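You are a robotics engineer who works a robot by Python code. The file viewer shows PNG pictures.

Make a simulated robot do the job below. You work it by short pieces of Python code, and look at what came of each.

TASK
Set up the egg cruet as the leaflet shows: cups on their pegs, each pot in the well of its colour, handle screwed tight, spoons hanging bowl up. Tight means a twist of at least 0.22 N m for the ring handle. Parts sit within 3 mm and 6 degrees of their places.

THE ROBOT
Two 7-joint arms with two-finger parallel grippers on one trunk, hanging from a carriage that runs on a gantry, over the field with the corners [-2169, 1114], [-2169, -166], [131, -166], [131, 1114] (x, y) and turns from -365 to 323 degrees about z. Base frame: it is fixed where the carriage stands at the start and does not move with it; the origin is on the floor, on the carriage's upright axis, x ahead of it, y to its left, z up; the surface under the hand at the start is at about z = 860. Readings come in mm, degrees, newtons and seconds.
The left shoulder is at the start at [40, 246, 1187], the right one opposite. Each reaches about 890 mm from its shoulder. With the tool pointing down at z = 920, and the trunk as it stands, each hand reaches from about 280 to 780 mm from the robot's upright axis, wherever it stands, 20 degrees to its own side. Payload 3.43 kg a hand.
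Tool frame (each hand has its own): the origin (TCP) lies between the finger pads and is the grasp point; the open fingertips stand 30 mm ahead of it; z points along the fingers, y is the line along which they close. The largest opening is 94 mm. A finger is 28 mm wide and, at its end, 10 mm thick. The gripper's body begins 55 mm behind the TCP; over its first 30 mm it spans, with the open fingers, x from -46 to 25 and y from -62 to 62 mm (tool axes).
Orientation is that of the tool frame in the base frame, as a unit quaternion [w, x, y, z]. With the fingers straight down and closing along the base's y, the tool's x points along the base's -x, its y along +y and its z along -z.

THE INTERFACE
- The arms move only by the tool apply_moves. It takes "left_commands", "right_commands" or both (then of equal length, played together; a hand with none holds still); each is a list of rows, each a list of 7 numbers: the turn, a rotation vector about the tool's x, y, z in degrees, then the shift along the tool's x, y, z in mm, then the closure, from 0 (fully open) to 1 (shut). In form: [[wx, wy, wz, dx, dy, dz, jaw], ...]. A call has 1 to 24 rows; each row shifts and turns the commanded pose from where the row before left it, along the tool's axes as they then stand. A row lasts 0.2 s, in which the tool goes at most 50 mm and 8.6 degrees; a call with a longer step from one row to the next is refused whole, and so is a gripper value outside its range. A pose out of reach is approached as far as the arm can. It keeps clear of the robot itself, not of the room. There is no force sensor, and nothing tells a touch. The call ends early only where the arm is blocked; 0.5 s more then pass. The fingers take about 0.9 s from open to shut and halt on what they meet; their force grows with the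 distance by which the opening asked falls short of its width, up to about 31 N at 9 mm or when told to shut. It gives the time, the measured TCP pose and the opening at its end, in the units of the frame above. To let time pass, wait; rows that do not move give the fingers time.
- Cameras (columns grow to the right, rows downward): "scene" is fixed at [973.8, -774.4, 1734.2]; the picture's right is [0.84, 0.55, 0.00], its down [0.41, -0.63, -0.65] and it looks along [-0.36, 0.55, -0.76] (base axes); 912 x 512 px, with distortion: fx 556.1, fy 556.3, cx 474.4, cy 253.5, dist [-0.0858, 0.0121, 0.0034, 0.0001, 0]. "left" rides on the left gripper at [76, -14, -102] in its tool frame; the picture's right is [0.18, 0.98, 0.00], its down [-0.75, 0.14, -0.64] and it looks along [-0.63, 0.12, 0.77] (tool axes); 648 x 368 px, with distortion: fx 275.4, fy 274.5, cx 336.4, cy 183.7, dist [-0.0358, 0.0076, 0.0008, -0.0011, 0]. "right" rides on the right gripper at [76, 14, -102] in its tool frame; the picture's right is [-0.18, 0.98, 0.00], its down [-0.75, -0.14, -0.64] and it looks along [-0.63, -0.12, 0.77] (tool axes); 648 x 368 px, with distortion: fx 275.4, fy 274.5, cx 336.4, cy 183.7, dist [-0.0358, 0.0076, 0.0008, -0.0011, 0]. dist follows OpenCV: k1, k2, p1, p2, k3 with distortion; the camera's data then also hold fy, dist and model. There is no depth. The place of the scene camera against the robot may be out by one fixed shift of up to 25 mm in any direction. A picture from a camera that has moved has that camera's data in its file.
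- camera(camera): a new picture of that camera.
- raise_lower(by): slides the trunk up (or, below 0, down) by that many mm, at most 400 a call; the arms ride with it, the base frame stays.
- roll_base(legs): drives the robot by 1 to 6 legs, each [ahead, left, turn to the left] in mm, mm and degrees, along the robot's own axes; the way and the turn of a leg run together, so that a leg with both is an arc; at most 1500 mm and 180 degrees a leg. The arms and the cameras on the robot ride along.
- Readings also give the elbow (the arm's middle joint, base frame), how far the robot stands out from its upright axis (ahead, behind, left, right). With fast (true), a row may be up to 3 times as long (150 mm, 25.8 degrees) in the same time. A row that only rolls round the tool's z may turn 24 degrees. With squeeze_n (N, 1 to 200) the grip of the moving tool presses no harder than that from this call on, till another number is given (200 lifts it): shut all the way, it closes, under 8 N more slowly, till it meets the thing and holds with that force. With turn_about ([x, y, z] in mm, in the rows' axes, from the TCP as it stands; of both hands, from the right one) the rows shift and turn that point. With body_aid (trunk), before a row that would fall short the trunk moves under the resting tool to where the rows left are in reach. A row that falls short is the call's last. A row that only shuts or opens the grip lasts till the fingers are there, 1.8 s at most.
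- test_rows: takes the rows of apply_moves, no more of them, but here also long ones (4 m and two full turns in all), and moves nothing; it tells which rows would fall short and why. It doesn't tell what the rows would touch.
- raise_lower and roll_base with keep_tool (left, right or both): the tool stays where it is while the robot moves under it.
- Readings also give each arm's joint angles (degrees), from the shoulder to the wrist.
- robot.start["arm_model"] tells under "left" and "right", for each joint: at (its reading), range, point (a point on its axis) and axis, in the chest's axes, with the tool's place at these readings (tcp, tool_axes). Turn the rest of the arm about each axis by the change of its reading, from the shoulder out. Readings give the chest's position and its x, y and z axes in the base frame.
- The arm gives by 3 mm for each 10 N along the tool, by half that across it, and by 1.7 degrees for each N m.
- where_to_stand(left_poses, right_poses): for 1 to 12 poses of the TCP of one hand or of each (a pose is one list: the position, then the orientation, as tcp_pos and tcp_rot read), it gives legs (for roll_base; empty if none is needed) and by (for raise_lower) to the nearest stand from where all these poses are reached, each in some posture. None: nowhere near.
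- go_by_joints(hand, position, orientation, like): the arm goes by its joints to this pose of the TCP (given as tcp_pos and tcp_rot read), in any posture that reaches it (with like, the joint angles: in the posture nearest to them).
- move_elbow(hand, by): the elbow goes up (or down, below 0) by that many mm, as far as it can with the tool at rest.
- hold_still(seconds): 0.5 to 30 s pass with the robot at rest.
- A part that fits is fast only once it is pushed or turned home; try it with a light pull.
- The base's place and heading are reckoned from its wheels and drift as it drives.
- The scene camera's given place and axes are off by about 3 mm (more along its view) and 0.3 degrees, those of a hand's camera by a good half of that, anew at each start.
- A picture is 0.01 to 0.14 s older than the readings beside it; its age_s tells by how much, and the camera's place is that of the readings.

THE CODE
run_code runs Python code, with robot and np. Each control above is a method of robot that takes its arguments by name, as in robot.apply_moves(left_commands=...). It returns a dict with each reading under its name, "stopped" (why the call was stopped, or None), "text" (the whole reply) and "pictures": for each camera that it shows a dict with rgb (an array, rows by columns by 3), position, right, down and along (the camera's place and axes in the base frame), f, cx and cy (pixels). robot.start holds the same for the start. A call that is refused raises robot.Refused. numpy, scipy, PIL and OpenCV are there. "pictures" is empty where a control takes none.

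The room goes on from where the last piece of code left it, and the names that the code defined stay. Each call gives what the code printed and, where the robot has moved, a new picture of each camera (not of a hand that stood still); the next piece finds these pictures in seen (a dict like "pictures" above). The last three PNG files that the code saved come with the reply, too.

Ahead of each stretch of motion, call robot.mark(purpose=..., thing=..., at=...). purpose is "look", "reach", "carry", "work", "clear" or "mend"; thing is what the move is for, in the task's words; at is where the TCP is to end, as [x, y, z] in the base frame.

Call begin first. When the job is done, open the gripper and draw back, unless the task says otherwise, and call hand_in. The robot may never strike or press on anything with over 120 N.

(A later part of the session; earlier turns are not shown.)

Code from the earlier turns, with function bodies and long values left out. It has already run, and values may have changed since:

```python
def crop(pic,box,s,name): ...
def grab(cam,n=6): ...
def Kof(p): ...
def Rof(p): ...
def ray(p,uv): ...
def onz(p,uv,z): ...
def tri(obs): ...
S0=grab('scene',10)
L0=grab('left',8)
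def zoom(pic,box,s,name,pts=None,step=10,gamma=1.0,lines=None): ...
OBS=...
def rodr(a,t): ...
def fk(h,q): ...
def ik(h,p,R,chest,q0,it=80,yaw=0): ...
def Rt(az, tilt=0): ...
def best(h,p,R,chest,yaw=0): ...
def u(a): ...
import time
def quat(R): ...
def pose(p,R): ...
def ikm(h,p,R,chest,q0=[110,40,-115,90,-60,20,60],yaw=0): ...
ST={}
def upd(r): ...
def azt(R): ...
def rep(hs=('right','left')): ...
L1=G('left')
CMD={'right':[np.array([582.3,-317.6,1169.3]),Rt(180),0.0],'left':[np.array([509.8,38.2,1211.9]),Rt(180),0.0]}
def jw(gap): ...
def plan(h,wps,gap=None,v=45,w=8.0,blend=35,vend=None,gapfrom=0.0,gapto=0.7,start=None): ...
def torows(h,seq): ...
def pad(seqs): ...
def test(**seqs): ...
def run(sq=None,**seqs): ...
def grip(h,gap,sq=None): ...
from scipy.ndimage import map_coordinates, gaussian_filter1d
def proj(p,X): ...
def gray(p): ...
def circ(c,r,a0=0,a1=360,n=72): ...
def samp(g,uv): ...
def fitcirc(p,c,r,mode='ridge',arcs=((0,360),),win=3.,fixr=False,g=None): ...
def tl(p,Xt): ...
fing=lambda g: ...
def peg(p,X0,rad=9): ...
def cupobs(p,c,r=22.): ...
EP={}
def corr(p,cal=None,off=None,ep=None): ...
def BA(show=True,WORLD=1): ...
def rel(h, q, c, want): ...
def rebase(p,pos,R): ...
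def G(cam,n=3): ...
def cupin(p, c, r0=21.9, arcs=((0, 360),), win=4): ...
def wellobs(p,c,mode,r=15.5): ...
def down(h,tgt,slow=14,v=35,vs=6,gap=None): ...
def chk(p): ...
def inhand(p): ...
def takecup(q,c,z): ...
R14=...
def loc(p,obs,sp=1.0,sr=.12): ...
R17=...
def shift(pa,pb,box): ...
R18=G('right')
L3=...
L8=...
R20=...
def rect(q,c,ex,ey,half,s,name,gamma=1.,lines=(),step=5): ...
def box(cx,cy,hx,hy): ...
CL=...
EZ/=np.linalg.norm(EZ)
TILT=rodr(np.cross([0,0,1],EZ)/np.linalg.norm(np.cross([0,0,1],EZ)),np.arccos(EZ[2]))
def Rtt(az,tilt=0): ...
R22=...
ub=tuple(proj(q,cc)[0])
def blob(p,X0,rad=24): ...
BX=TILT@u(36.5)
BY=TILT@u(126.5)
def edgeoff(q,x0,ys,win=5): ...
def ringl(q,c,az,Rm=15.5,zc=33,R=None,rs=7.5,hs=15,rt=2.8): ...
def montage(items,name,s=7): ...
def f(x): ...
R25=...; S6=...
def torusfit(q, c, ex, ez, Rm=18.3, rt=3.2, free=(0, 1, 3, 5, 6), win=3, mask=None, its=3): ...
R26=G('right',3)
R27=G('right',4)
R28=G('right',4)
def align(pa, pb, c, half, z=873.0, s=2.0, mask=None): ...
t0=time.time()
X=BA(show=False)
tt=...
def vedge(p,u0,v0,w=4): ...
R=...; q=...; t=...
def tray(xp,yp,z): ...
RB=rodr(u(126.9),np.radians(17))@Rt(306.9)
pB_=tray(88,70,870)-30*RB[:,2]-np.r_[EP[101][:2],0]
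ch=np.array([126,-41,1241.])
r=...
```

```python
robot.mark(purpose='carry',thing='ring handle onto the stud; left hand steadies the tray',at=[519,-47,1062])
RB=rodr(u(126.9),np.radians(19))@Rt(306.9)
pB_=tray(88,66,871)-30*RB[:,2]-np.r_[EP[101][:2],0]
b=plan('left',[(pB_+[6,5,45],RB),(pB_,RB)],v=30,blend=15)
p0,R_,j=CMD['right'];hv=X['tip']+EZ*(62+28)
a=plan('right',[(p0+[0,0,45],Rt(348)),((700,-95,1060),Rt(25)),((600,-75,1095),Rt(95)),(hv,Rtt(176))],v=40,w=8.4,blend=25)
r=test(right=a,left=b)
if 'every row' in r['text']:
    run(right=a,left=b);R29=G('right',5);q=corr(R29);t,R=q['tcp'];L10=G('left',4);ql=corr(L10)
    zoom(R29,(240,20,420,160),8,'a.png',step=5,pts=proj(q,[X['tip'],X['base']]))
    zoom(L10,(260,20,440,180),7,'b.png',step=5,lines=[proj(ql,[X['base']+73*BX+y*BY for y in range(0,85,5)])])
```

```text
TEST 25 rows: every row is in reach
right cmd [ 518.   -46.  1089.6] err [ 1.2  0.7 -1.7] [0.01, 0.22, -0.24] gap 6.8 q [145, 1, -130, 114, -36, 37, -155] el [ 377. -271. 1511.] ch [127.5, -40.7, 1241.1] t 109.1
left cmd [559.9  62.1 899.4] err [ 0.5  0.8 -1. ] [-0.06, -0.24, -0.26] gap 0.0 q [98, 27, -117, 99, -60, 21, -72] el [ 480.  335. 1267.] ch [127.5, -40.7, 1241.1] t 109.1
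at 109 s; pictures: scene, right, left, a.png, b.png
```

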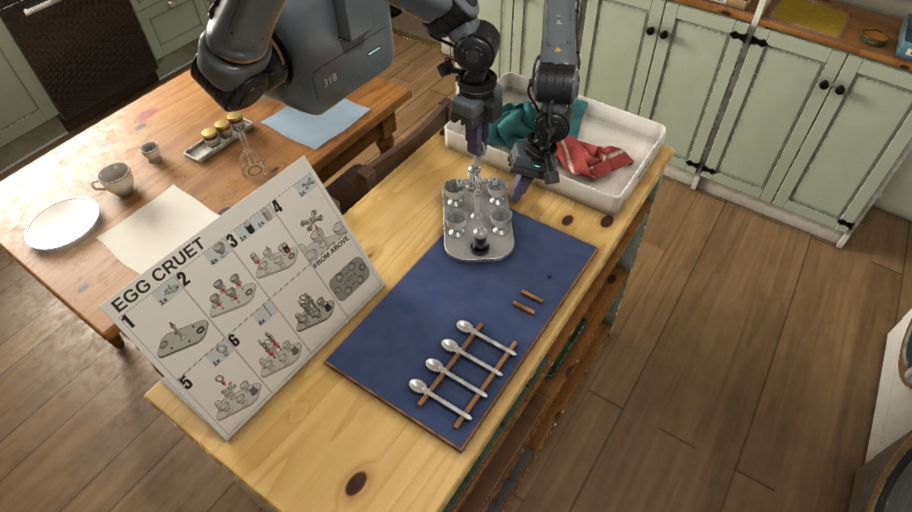

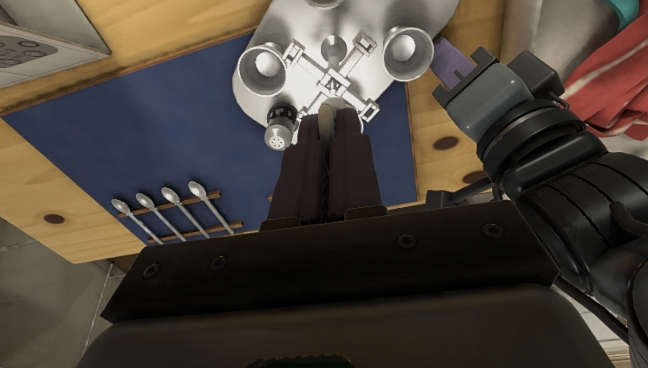

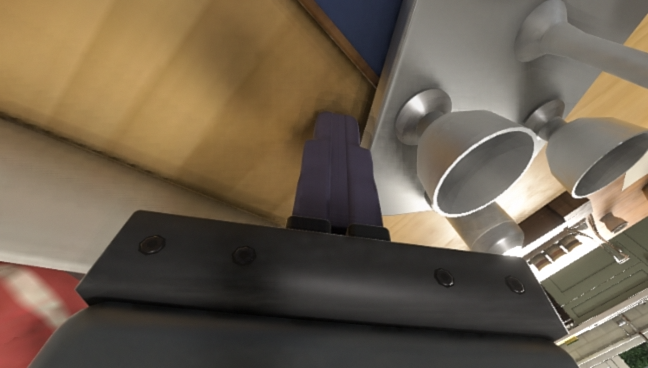

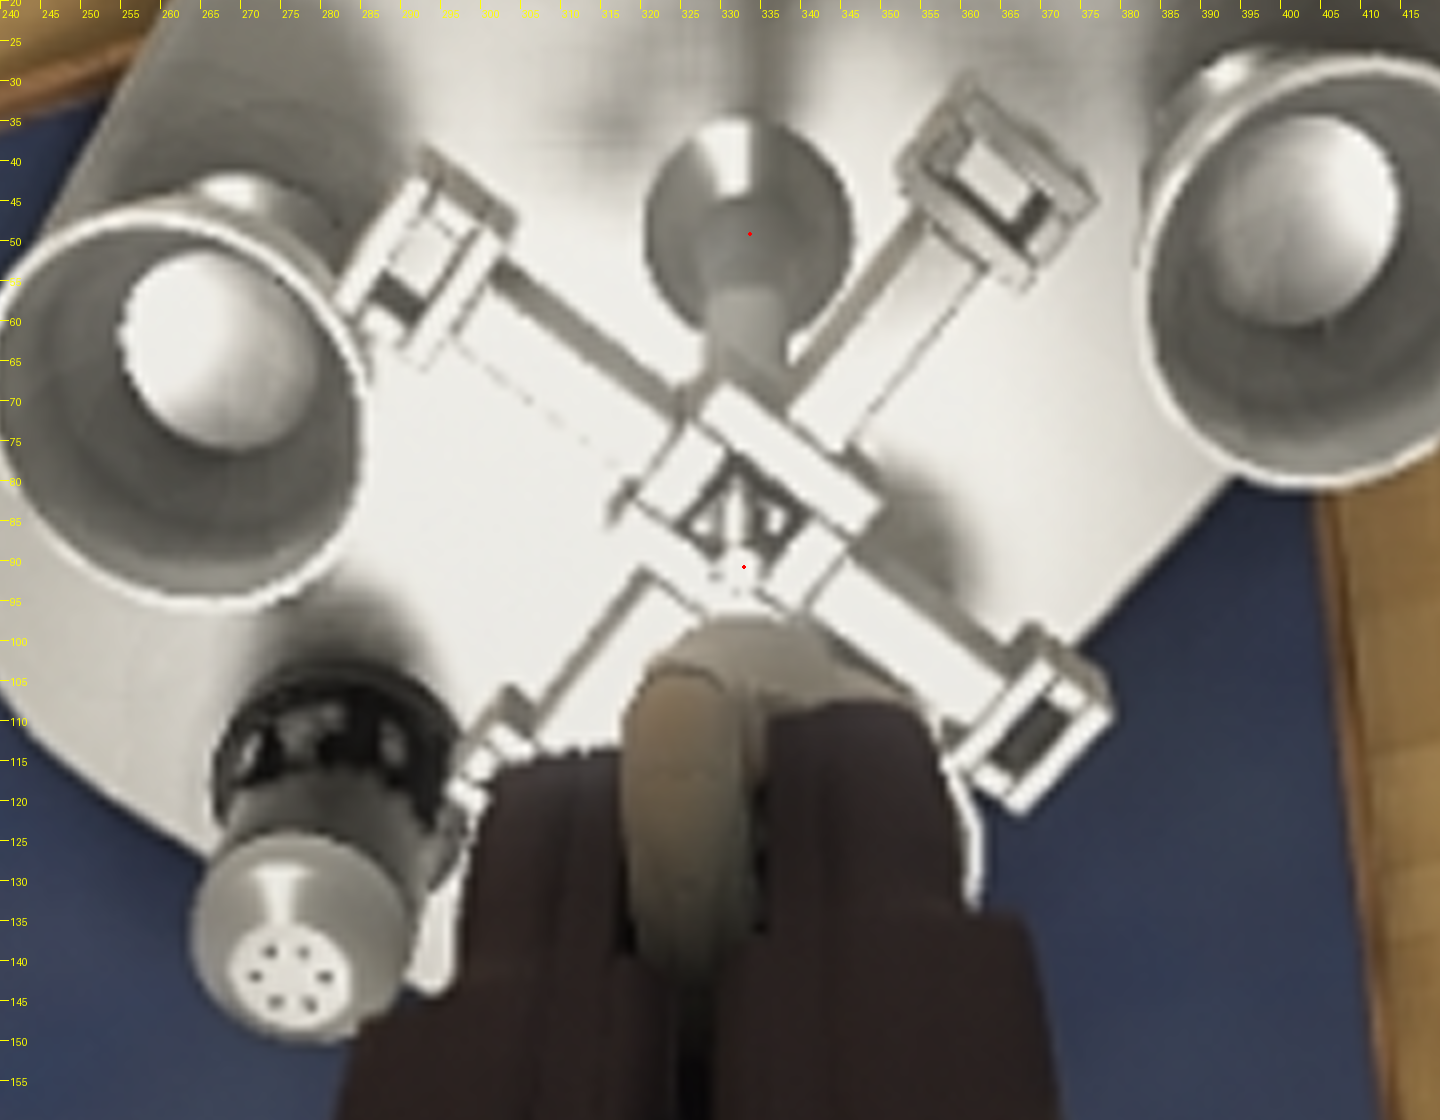

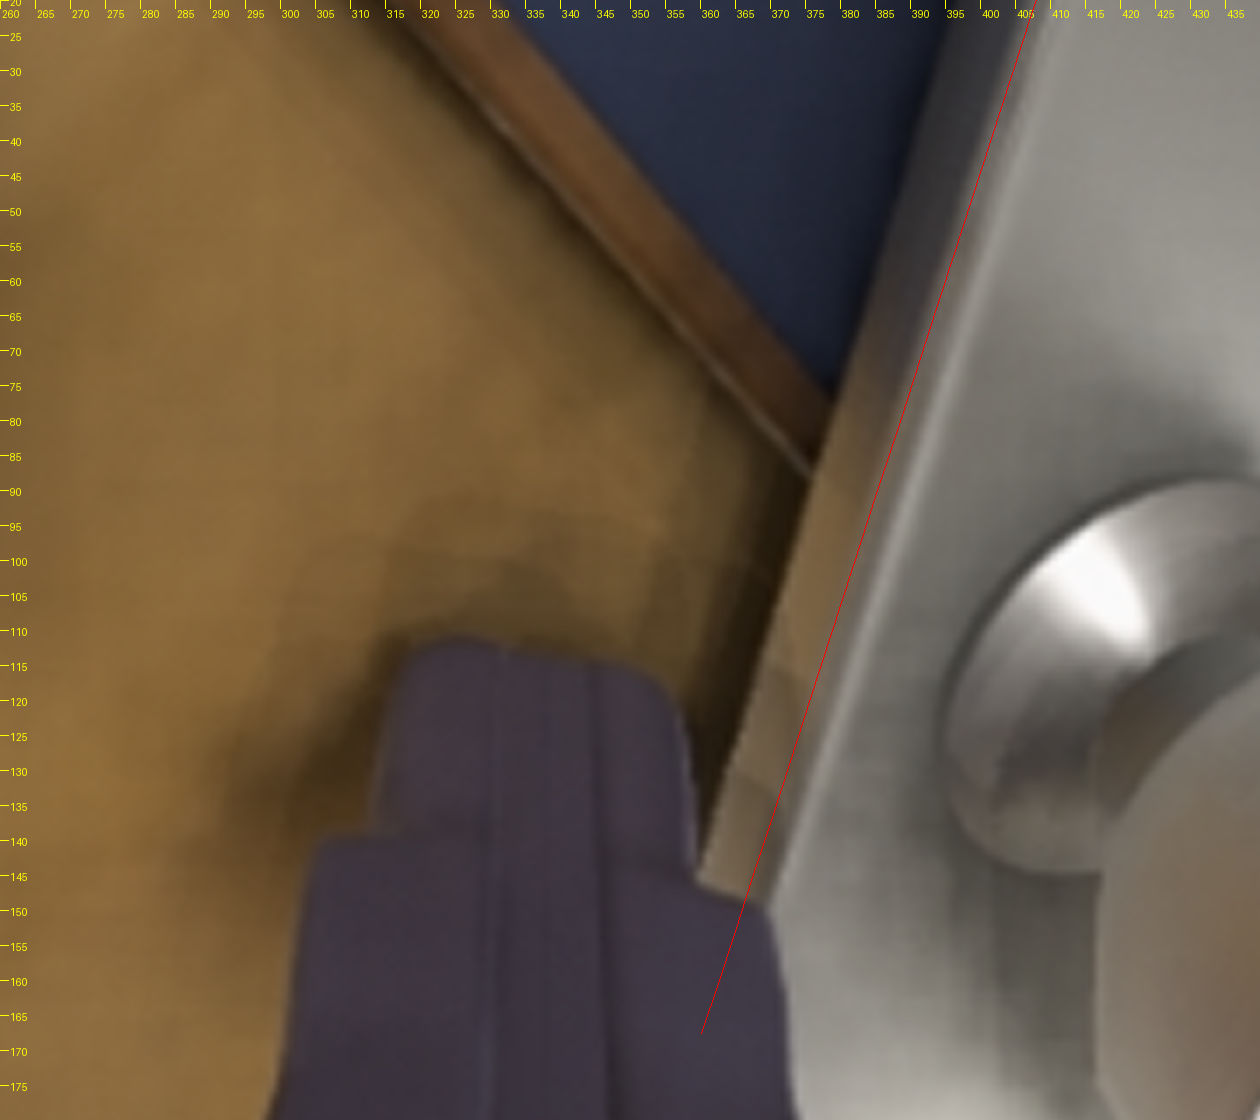

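```python
BX=TILT@u(36.9);BY=TILT@u(126.9)
def onplane(q,uv,p0,n):
    d=ray(q,uv);return q['position']+d*(((p0-q['position'])@n)/(d@n))[:,None]
tc=lambda P:np.c_[(P-X['base'])@BX,(P-X['base'])@BY,(P-X['base'])@EZ]
tL,RL=ql['tcp']
print('finger',tc(onplane(ql,[(355,118),(357.5,124),(359.3,143),(370,150)],tL+13*RL[:,0],RL[:,0])))
print('tray top edge',tc(onplane(ql,[(370,148.5),(388,94)],X['base']-EZ*1,EZ)),'bottom edge on x=73',tc(onplane(ql,[(360,143),(376.3,88)],X['base']+73*BX,BX)))
cc=fitcirc(ql,X['base'],13.9,mode='abs',arcs=((-100,100),),win=3,fixr=True);print('base seen by left',tc(cc[0][None]),cc[2])
for nm,p,zz,arcs in (('R26',R26,None,(-70,110)),('R28',R28,None,(-60,50)),('R29',R29,62,(-50,40))):
    qq=corr(p);t,R=qq['tcp'];az=azt(R)[0];zt=zz or t[2]-873.5;c0=t+R@[-.7,0.3,zt]
    gg=p['rgb'][...,0].astype(float)
    a0,a1=az-arcs[1],az-arcs[0]
    for fx in (False,True):
        cc,r,e,n=fitcirc(qq,c0,8,mode='abs',arcs=((a0,a1),),win=2,fixr=fx,g=gg);print(nm,np.round((cc-t)@R,2).tolist(),round(r,2),round(e,2),n)
qq=corr(R26);t,R=qq['tcp'];zoom(R26,(305,90,355,145),16,'a.png',gamma=.5,lines=[proj(qq,circ(t+R@[-1.5,-.7,t[2]-873.5],7.5)),proj(qq,circ(t+R@[-1.5,-.7,t[2]-890],7.5))],step=5)
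```

```text
finger [[80.5 53.  -7.8]
 [81.6 52.9 -1.8]
 [87.5 52.6 14.8]
 [84.7 52.5 20.3]]
tray top edge [[70.7 67.3 -1. ]
 [70.6 36.5 -1. ]] bottom edge on x=73 [[73.  69.  -8.7]
 [73.  37.1 -8.6]]
base seen by left [[-0.4  0.4  0. ]] 0.11122406230454285
R26 [-2.23, -1.41, 54.3] 8.18 0.08 45
R26 [-2.02, -1.34, 54.3] 8 0.08 45
R28 [-1.91, -0.22, 61.69] 9.23 0.1 28
R28 [-0.59, 0.05, 61.69] 8 0.09 28
R29 [-4.47, 1.26, 62.04] 11.71 0.16 23
R29 [-0.85, 0.05, 62.0] 8 0.08 23
at 109 s; pictures: a.png
```

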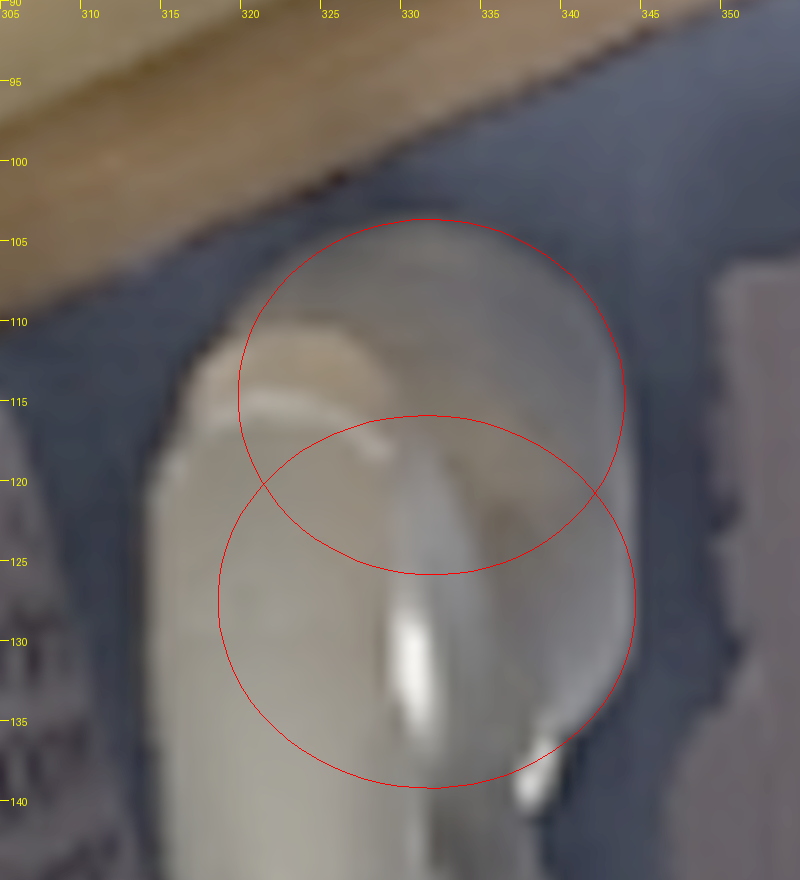

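```python
cc=fitcirc(q,X['base'],13.9,mode='abs',arcs=((60,300),),win=2,fixr=True)[0];ub=tuple(proj(q,cc)[0])
q=loc(R29,[(X['tip'],(332.3,91)),(X['base'],ub),(X['k1'],blob(R29,X['k1'],14)),(X['k3'],blob(R29,X['k3'],14)),(X['rB'],cupobs(R29,X['rB']))]);t,R=q['tcp']
print((X['tip']-t)@R)
COR=CMD['right'][0]-t;print('cmd-true',COR)
def scr(az,depth,hand=(-0.1,0.3,62),lean=1.3,cor=None):
    Rr=Rtt(az)@rodr([0,1,0],np.radians(lean));return X['tip']-EZ*depth-Rr@np.array(hand,float)+(COR if cor is None else cor),Rr
robot.mark(purpose='work',thing='ring handle: set it on the stud',at=scr(176,4)[0].tolist())
a=plan('right',[scr(176,-6)],v=18)+[(*scr(176,d),1.0) for d in (-2.5,0.5,2.5,4)]
b=plan('left',[CMD['left'][0]-6.6*u(36.9)],v=3)
run(right=a,left=b)
R30=G('right',5);q=corr(R30);t,R=q['tcp'];L11=G('left',3)
print('ring in hand',shift(R29,R30,(318,100,336,135)))
zoom(R30,(240,20,420,160),8,'a.png',step=5,pts=proj(q,[X['tip'],X['base']]))
zoom(L11,(290,70,410,170),7,'b.png',step=5)
```

```text
loc off [0.02, 0.06, -0.13, -0.37, 0.56, 0.65] res [0.1, 0.4, -0.2, 0.3, -0.2, 0.2, -0.1, -0.2, 0.3, -2.2]
[-0.5 -0.5 90.7]
cmd-true [ 0.4 -0.6 -0.7]
right cmd [ 520.   -47.3 1057. ] err [ 1.   0.3 -2.8] [-0.28, -0.38, -0.23] gap 6.8 q [141, -1, -132, 114, -34, 34, -155] el [ 395. -260. 1492.] ch [127.5, -40.7, 1240.7] t 110.9
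left cmd [554.7  58.1 899.4] err [ 1.2 -0.3 -1.7] [-0.02, -0.15, -0.38] gap 0.0 q [98, 27, -118, 100, -59, 21, -70] el [ 482.  332. 1273.] ch [127.5, -40.7, 1240.7] t 110.9
ring in hand [-0.42, 0.28, 0.81]
at 111 s; pictures: scene, right, left, a.png, b.png
```

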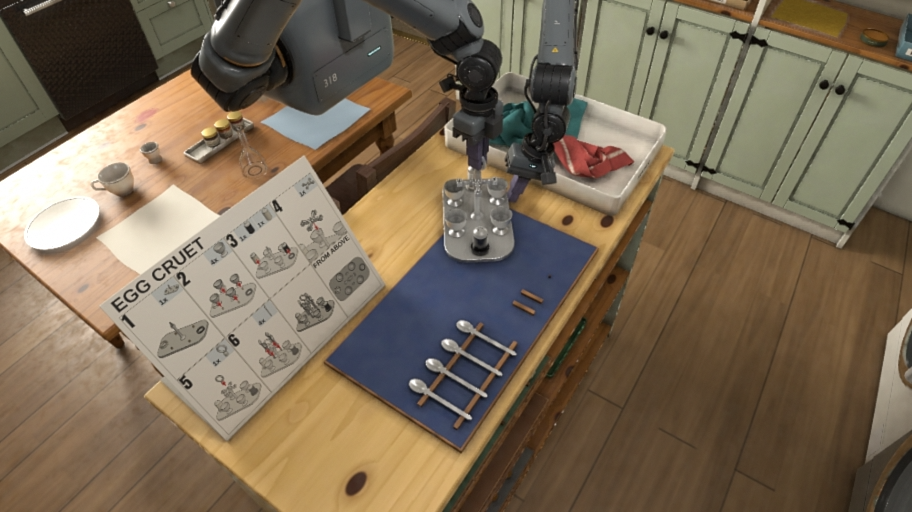

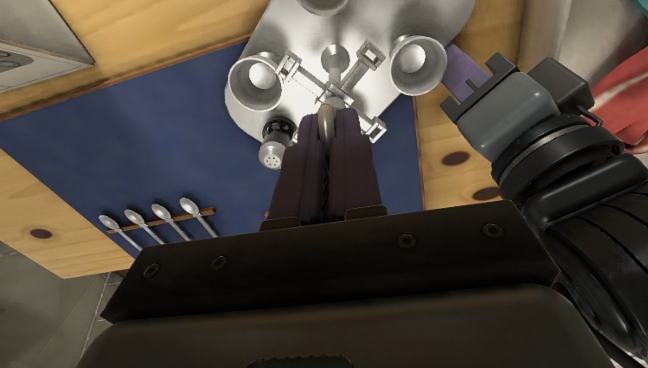

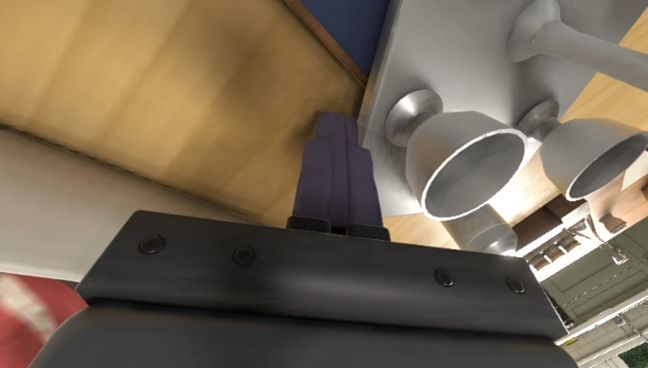

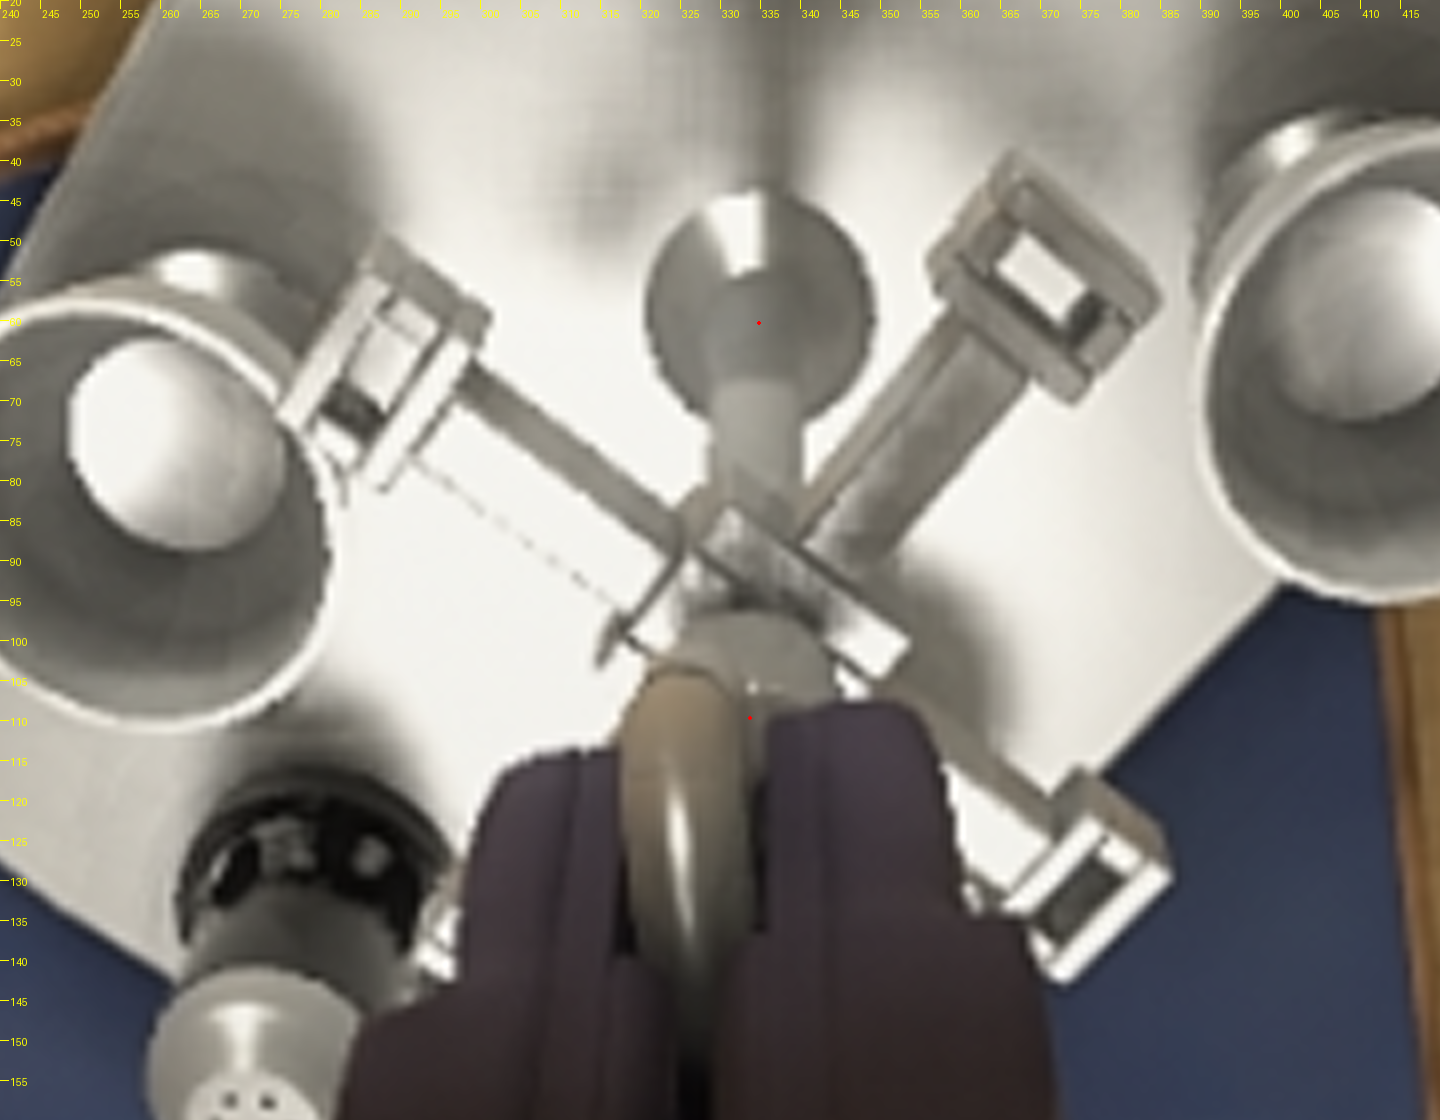

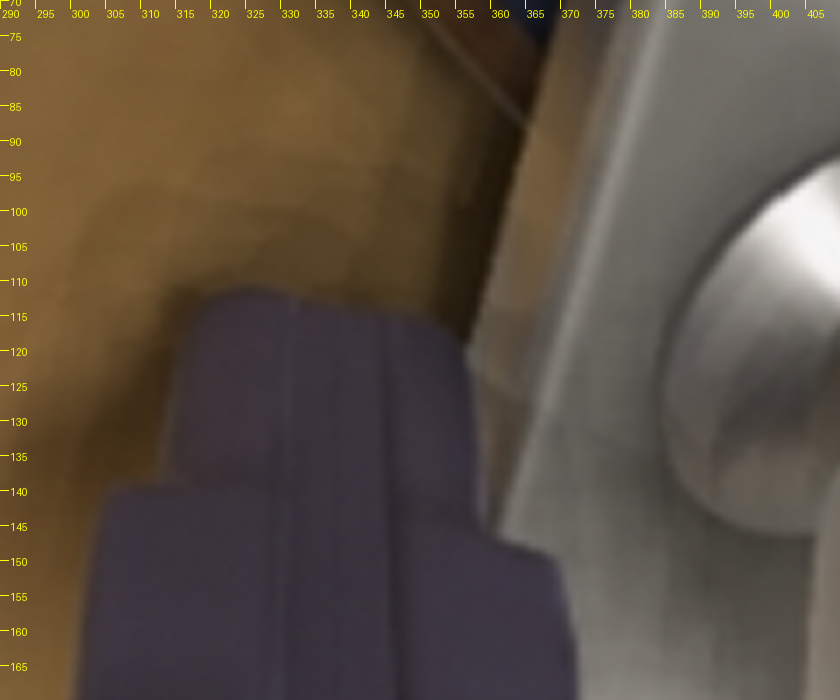

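```python
RIM0={k:X['p'+k]+EZ*45.0 for k in 'ABCD'}
def rimobs(p,c,minn=45):
    q=corr(p);uv=proj(q,circ(c,22))
    if ((uv[:,1]>0)&(uv[:,1]<200)&(uv[:,0]>0)&(uv[:,0]<647)).mean()<.6: return None
    try: cc,r,e,n=fitcirc(q,c,22,win=2.5)
    except Exception: return None
    if abs(r-22)>.5 or e>.16 or n<minn: return None
    return tuple(proj(q,cc)[0])
RO={k:[] for k in 'ABCD'}
L8['off']=None;L8.pop('off')
for nm,p in dict(R14=R14,R17=R17,R18=R18,R22=R22,R29=R29,L3=L3,L10=L10).items():
    for k in 'ABCD':
        if nm=='R14' and k!='D' or nm in('R17','R18') and k=='A': continue
        o=rimobs(p,RIM0[k])
        if o: RO[k].append((corr(p),o));print(nm,k,onz(corr(p),o,RIM0[k][2])[0]-RIM0[k])
RIM={k:(np.mean([onz(q_,o,RIM0[k][2])[0] for q_,o in RO[k]],0) if RO[k] else RIM0[k]) for k in 'ABCD'}
def baseobs(p):
    q=corr(p);az=azt(q['tcp'][1])[0];cc,r,e,n=fitcirc(q,X['base'],13.9,mode='abs',arcs=((az-115,az+115),),win=2.5,fixr=True)
    return tuple(proj(q,cc)[0]) if e<.2 else None
def traylock(p,sp=2.,extra=()):
    p.pop('off',None);ob=[(RIM[k],rimobs(p,RIM[k])) for k in 'ABCD']+[(X['base'],baseobs(p))];ob=[o for o in ob if o[1]]+list(extra)
    return loc(p,ob,sp=sp,sr=.15)
for p in (R29,R30):
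    q=traylock(p);t,R=q['tcp'];print('tip in tool',(X['tip']-t)@R)
```

```text
R14 D [-1.1  0.6  0. ]
R22 D [ 0.3 -0.   0. ]
R29 B [-0.1 -0.1  0. ]
R29 C [0.6 0.8 0. ]
L10 B [3.1 0.2 0. ]
loc off [0.06, 0.03, -0.3, -0.05, 0.46, 1.23] res [0.2, 0.9, 0.0, -0.4, -0.3, -0.3]
tip in tool [-0.1 -0.5 91.2]
loc off [0.05, 0.01, -0.34, 0.64, 0.01, 0.53] res [0.2, 0.7, 0.1, -0.5, -0.4, -0.1]
tip in tool [ 1.   0.7 57.9]
at 111 s; pictures: none, as the robot has not moved
```

```python
COR=COR+R@[0.5,0.2,0]
run(right=[(*scr(176,d),1.0) for d in (6,7.5)])
R31=G('right',5);q=traylock(R31);t,R=q['tcp'];print('tip in tool',(X['tip']-t)@R)
print('ring in hand',shift(R30,R31,(318,100,336,135)),'hub',shift(R30,R31,(350,38,388,72)),'base',shift(R30,R31,(318,40,352,66)))
montage([(p,(300,35,390,145),None) for p in (R30,R31)],'a.png',s=8)
```

```text
right cmd [ 519.6  -47.1 1053.5] err [0.9 0.3 0. ] [-0.17, -0.27, -0.23] gap 6.8 q [141, -1, -132, 114, -34, 33, -155] el [ 392. -261. 1492.] ch [127.6, -40.7, 1240.7] t 111.6
loc off [0.04, 0.01, -0.34, 0.61, -0.1, 1.33] res [0.2, 0.7, 0.1, -0.5, -0.4, -0.1]
tip in tool [ 0.6  0.6 55.2]
ring in hand [0.05, 0.49, 0.95] hub [0.56, 2.01, 0.99] base [0.01, 1.25, 0.99]
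at 112 s; pictures: scene, a.png
```

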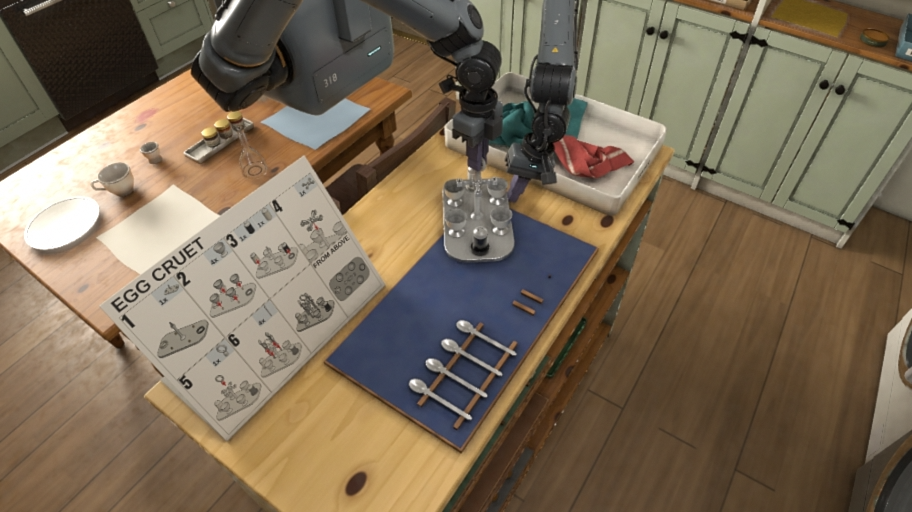

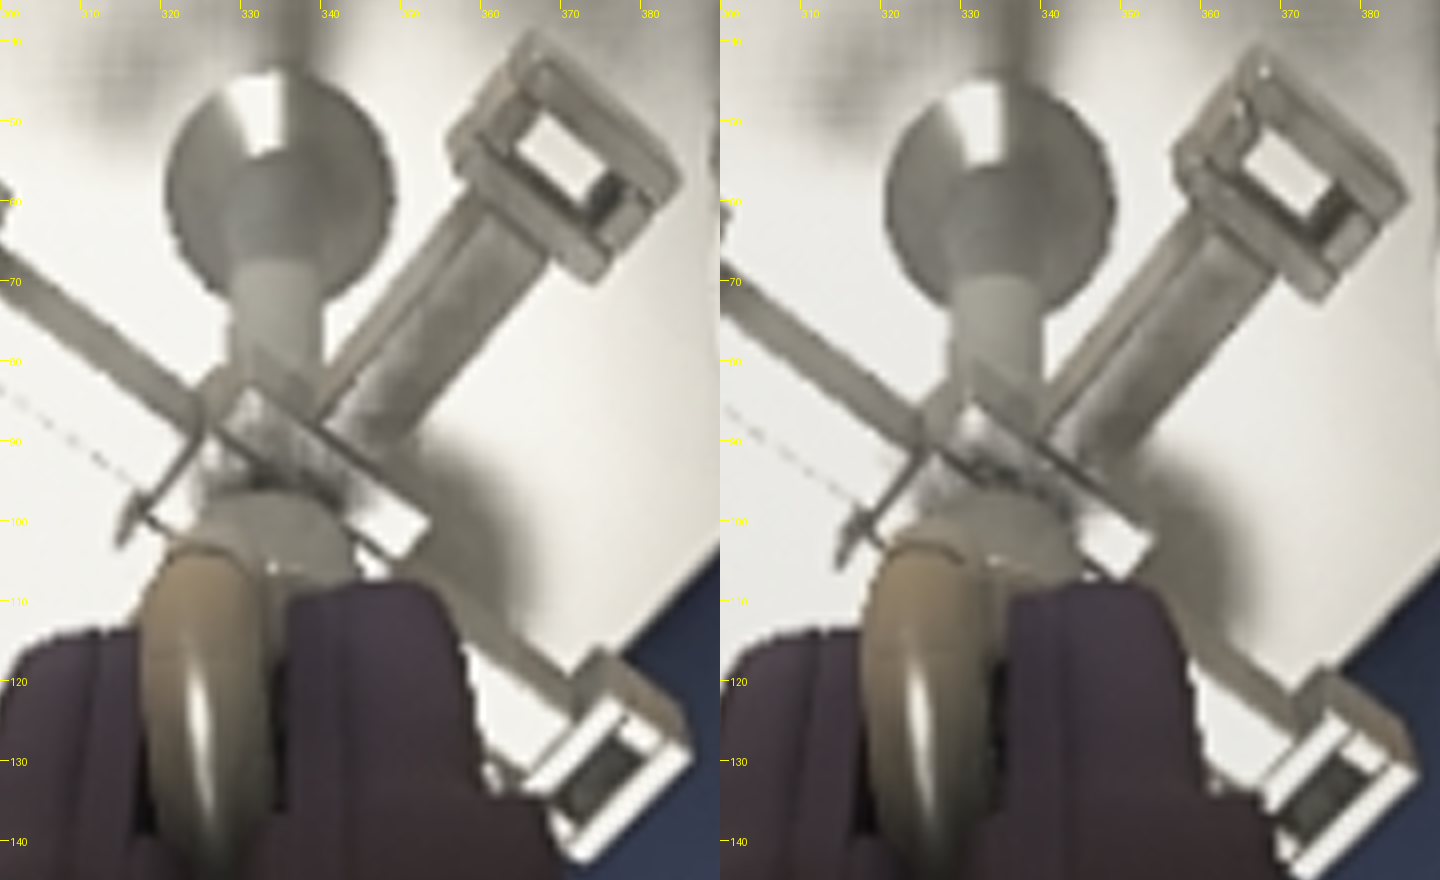

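```python
robot.mark(purpose='work',thing='ring handle: screw it on',at=scr(176,9)[0].tolist())
azs=176-np.r_[3,9,np.arange(17,313,8.4)];azs=np.r_[azs,azs[-1]-4]
a=[(*scr(z,7.8+1.3*(176-z)/320),1.0) for z in azs];print(len(a),azs[-1])
r=test(right=a)
if 'every row' in r['text']:
    run(right=a[:20]);R32=G('right',3);q=traylock(R32);t,R=q['tcp'];print('tip in tool',(X['tip']-t)@R)
    S7=G('scene',3);print('tray',shift(S6,S7,(440,244,516,266)))
    montage([(p,(290,35,390,145),None) for p in (R31,R32)],'a.png',s=7)
```

```text
39 -138.99999999999994
TEST 39 rows: every row is in reach
right cmd [ 516.9  -46.8 1052.5] err [ 0.9  0.8 -0.1] [-0.29, -0.04, -0.34] gap 6.8 q [126, 9, -115, 113, -60, 24, -2] el [ 448. -310. 1430.] ch [127.8, -40.9, 1241.3] t 116.0
loc off [-0.01, 0.01, -0.0, -0.53, -0.52, 0.14] res [0.0, 0.0]
tip in tool [ 1.  -0.3 53.1]
tray [-0.15, -0.27, 0.98]
at 116 s; pictures: scene, right, a.png
```

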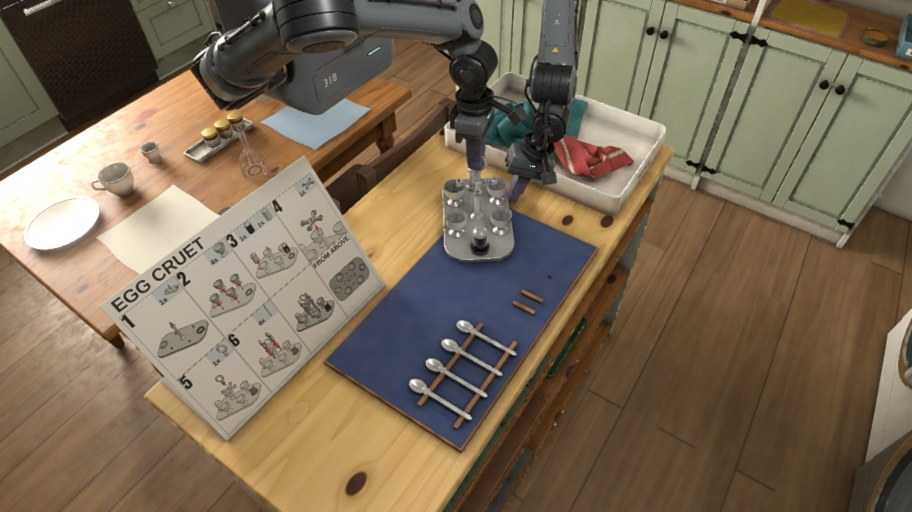

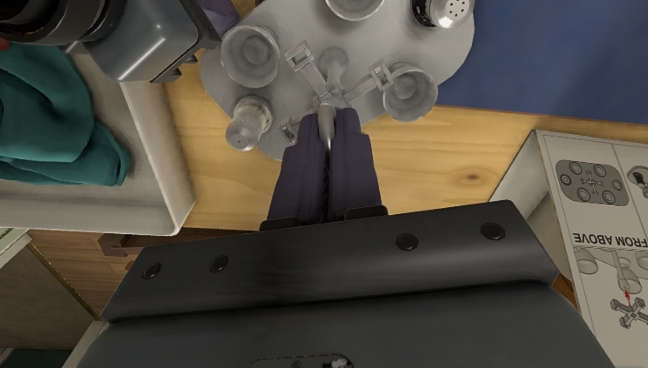

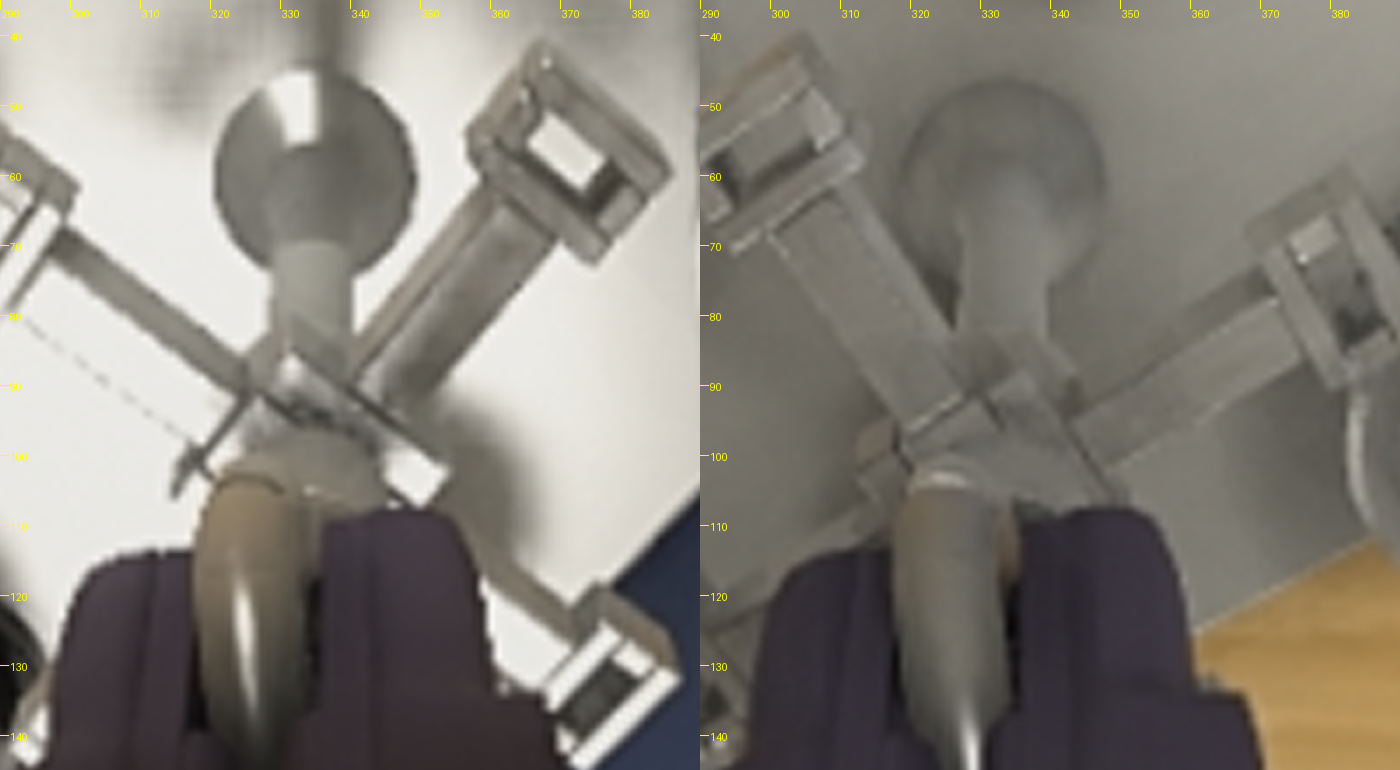

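```python
L12=G('left',3);print('tray in left cam',shift(L11,L12,(380,85,450,150)),shift(L11,L12,(510,0,580,70)))
run(right=a[20:]);R33=G('right',4);q=traylock(R33);t,R=q['tcp'];print('tip in tool',(X['tip']-t)@R)
L13=G('left',3);print('tray in left cam',shift(L11,L13,(380,85,450,150)),shift(L11,L13,(510,0,580,70)))
CT=X['tip']-EZ*11
rect(corr(R33),CT,BX,BY,48,11,'a.png',lines=CL)
rect(corr(R32),CT,BX,BY,48,11,'b.png',lines=CL)
rect(corr(R31),CT,BX,BY,48,11,'c.png',lines=CL)
```

```text
tray in left cam [0.44, 1.43, 1.0] [-0.42, 1.43, 0.98]
right cmd [ 519.5  -46.1 1051.9] err [ 1.9  0.  -1.6] [-0.15, 0.01, -0.13] gap 6.8 q [118, 10, -106, 109, -72, 23, 148] el [ 470. -315. 1392.] ch [126.7, -40.8, 1239.6] t 120.2
loc off [0.06, 0.0, -0.21, 0.05, 0.12, 1.72] res [-0.4, 0.7, 0.0, -0.4, 0.3, -0.1]
tip in tool [-0.1  0.4 54. ]
tray in left cam [-0.02, 0.2, 1.0] [-0.43, 0.44, 0.99]
at 120 s; pictures: scene, right, a.png, b.png, c.png
```

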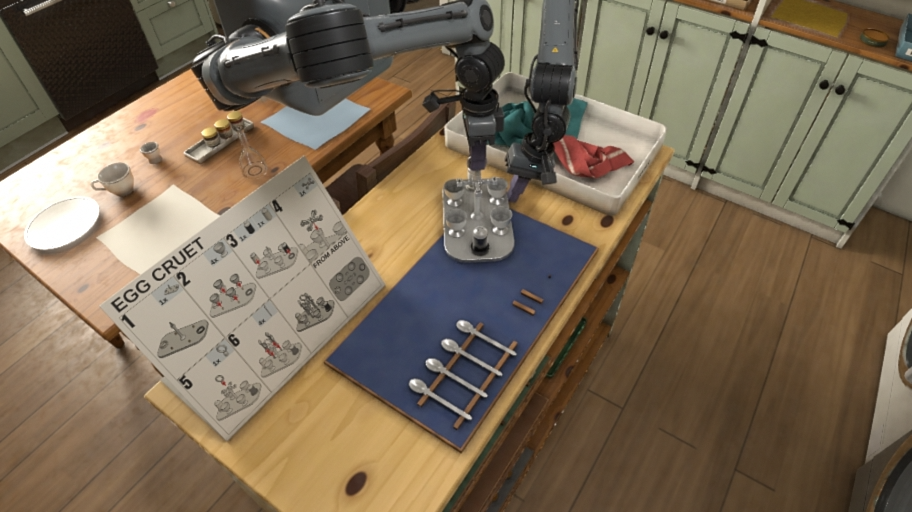

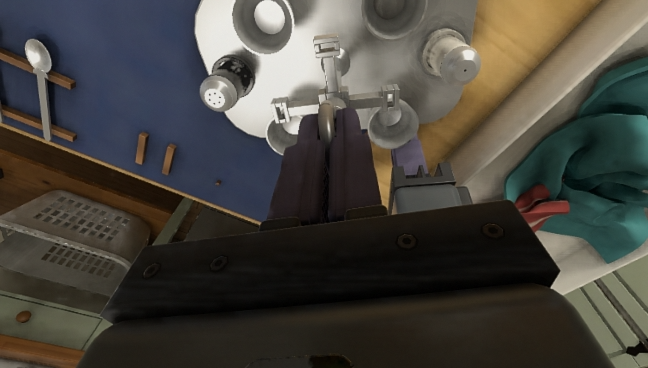

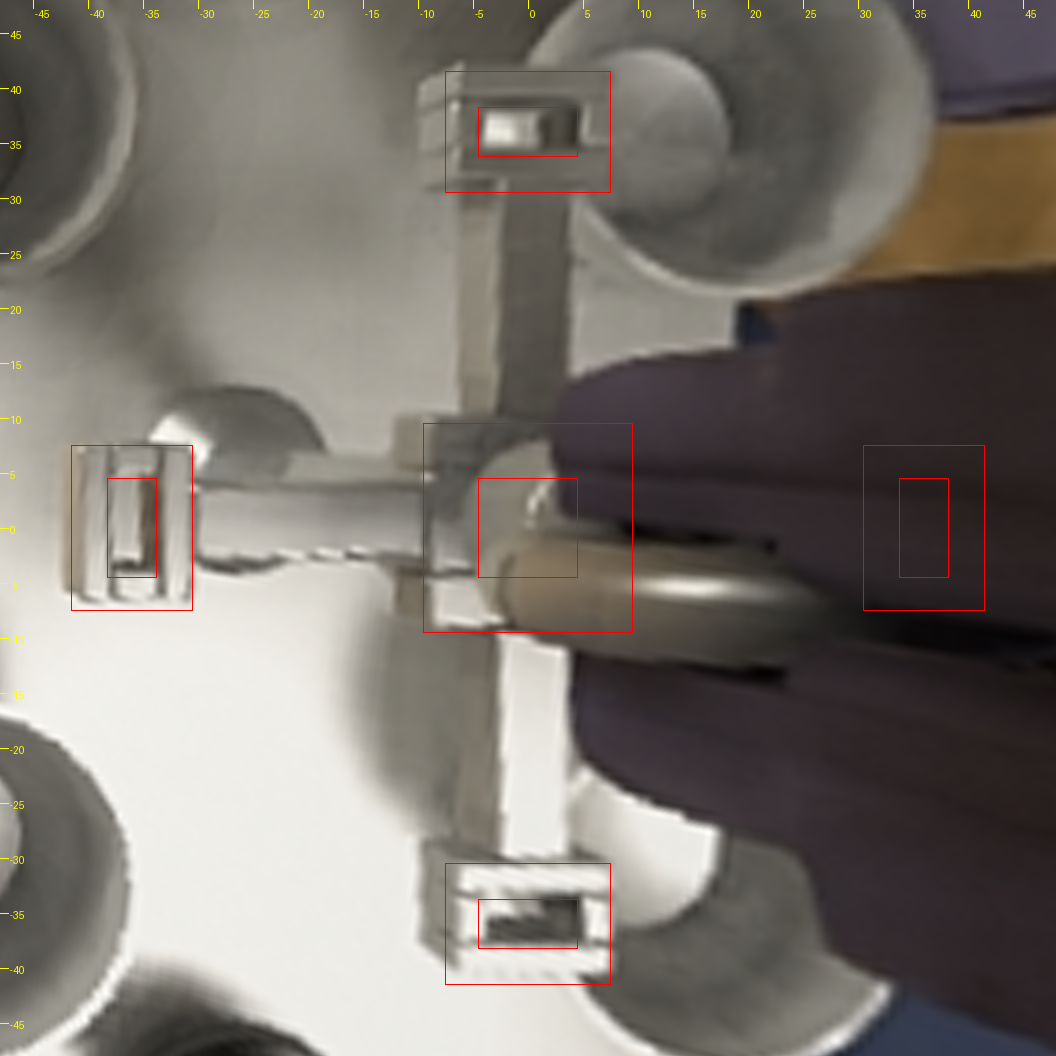

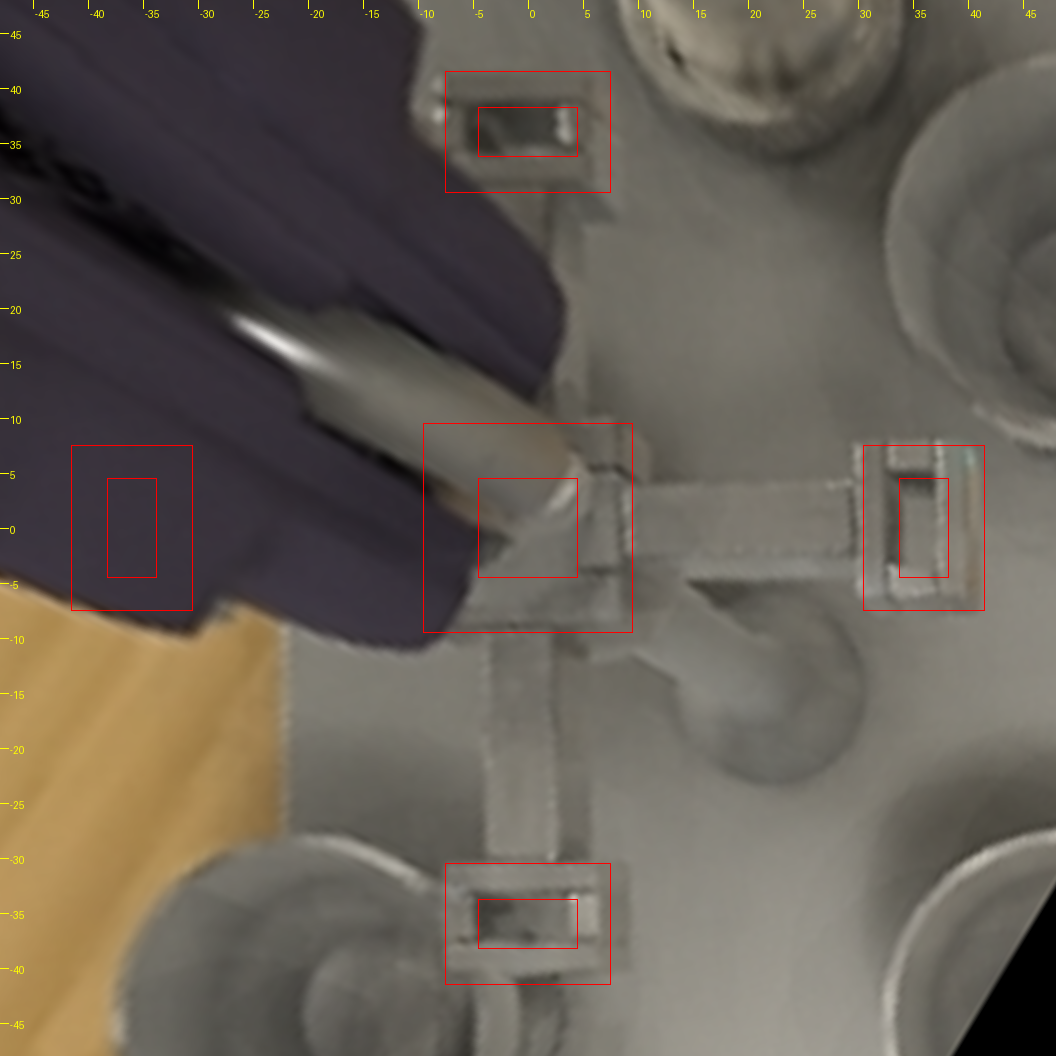

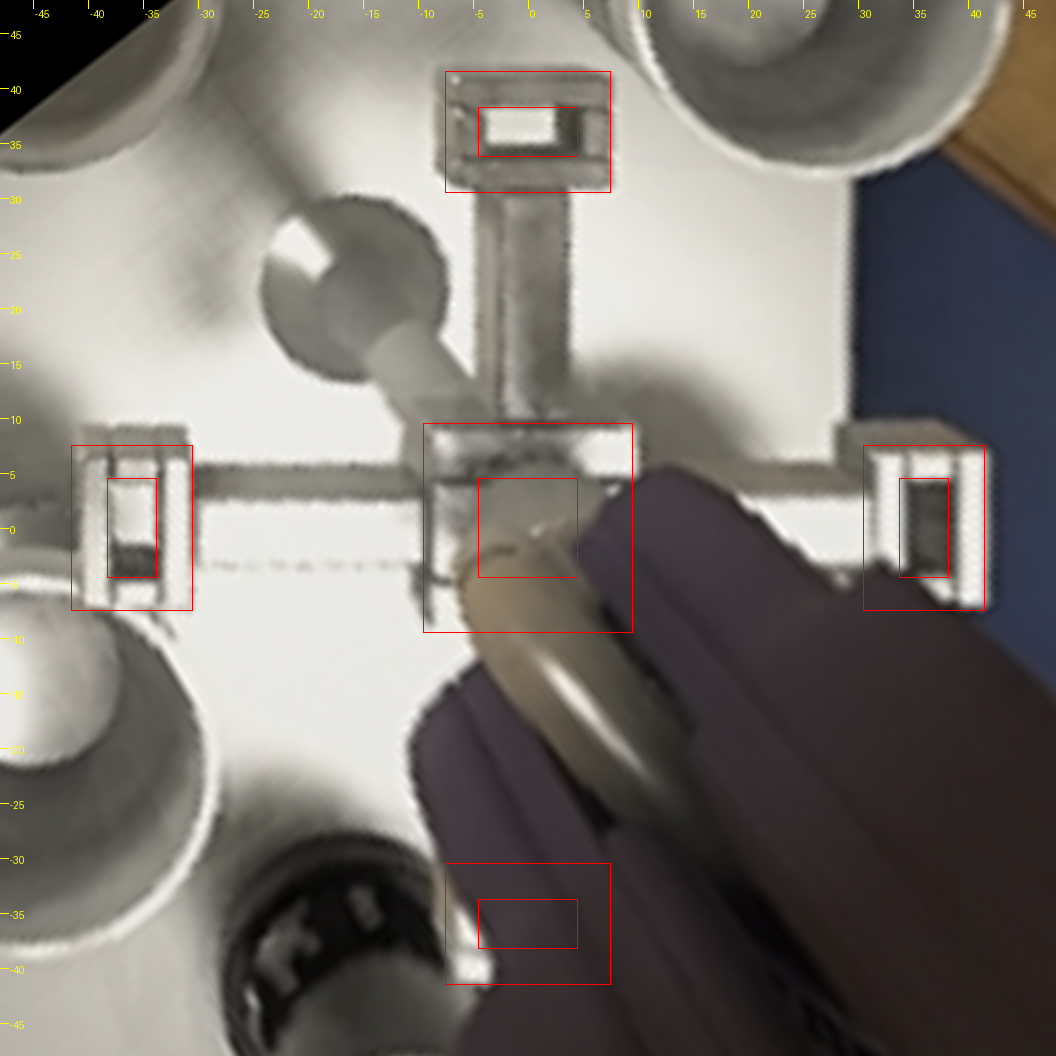

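```python
COR=np.array([0,-0.1,-0.3])
def scr0(az,depth): return scr(az,depth,hand=(0,0,62),lean=0)
def rolls(a0,a1,d0,d1,j,step=23.5):
    n=int(np.ceil(abs(a1-a0)/step+.9));w=np.ones(n)
    if n>2: w[0]=w[-1]=.55
    f=np.cumsum(w)/w.sum();return [(*scr0(a0+(a1-a0)*k,d0+(d1-d0)*k),j) for k in f]
a=[(*scr(z,9.1),1.0) for z in (-146,-153)]
back=[(*scr0(-153,8.3),jw(56))]+rolls(-153,186,8.3,8.3,jw(56))
test(right=a+back)
run(right=a)
run(right=[(CMD['right'][0],CMD['right'][1],jw(56))])
try: run(right=back)
except robot.Refused as e: print('refused',e)
R34=G('right',4);q=traylock(R34);t,R=q['tcp'];print('tip in tool',(X['tip']-t)@R)
zoom(R34,(260,30,410,190),7,'a.png',step=5,lines=ringl(q,X['tip']-EZ*8.3,207,17.5,44.8,rs=7.5,hs=17,R=TILT@np.c_[u(207),u(297),[0,0,1]]))
```

```text
TEST 19 rows: every row is in reach
right cmd [ 519.7  -46.2 1052.2] err [ 1.9  0.  -1.9] [0.09, 0.15, -0.17] gap 6.8 q [119, 10, -108, 110, -70, 24, 162] el [ 464. -316. 1397.] ch [126.7, -40.2, 1241.2] t 120.9
right cmd [ 519.7  -46.2 1052.2] err [ 1.9  0.1 -1.9] [0.06, 0.26, -0.17] gap 56.4 q [119, 10, -108, 110, -70, 24, 162] el [ 464. -316. 1398.] ch [126.7, -40.2, 1241.3] t 122.0
right cmd [ 518.4  -46.5 1053. ] err [ 0.9 -0.5  1.1] [0.17, 0.06, -0.04] gap 56.4 q [145, -4, -136, 115, -26, 33, -162] el [ 376. -243. 1506.] ch [126.7, -40.2, 1240.8] t 125.8
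loc off [0.06, 0.03, -0.32, 0.52, -0.02, 2.23] res [0.0, 1.0, 0.1, -0.4, 0.0, 0.1, -0.3, -0.4]
tip in tool [ 0.5  0.1 55.6]
at 126 s; pictures: scene, right, a.png
```

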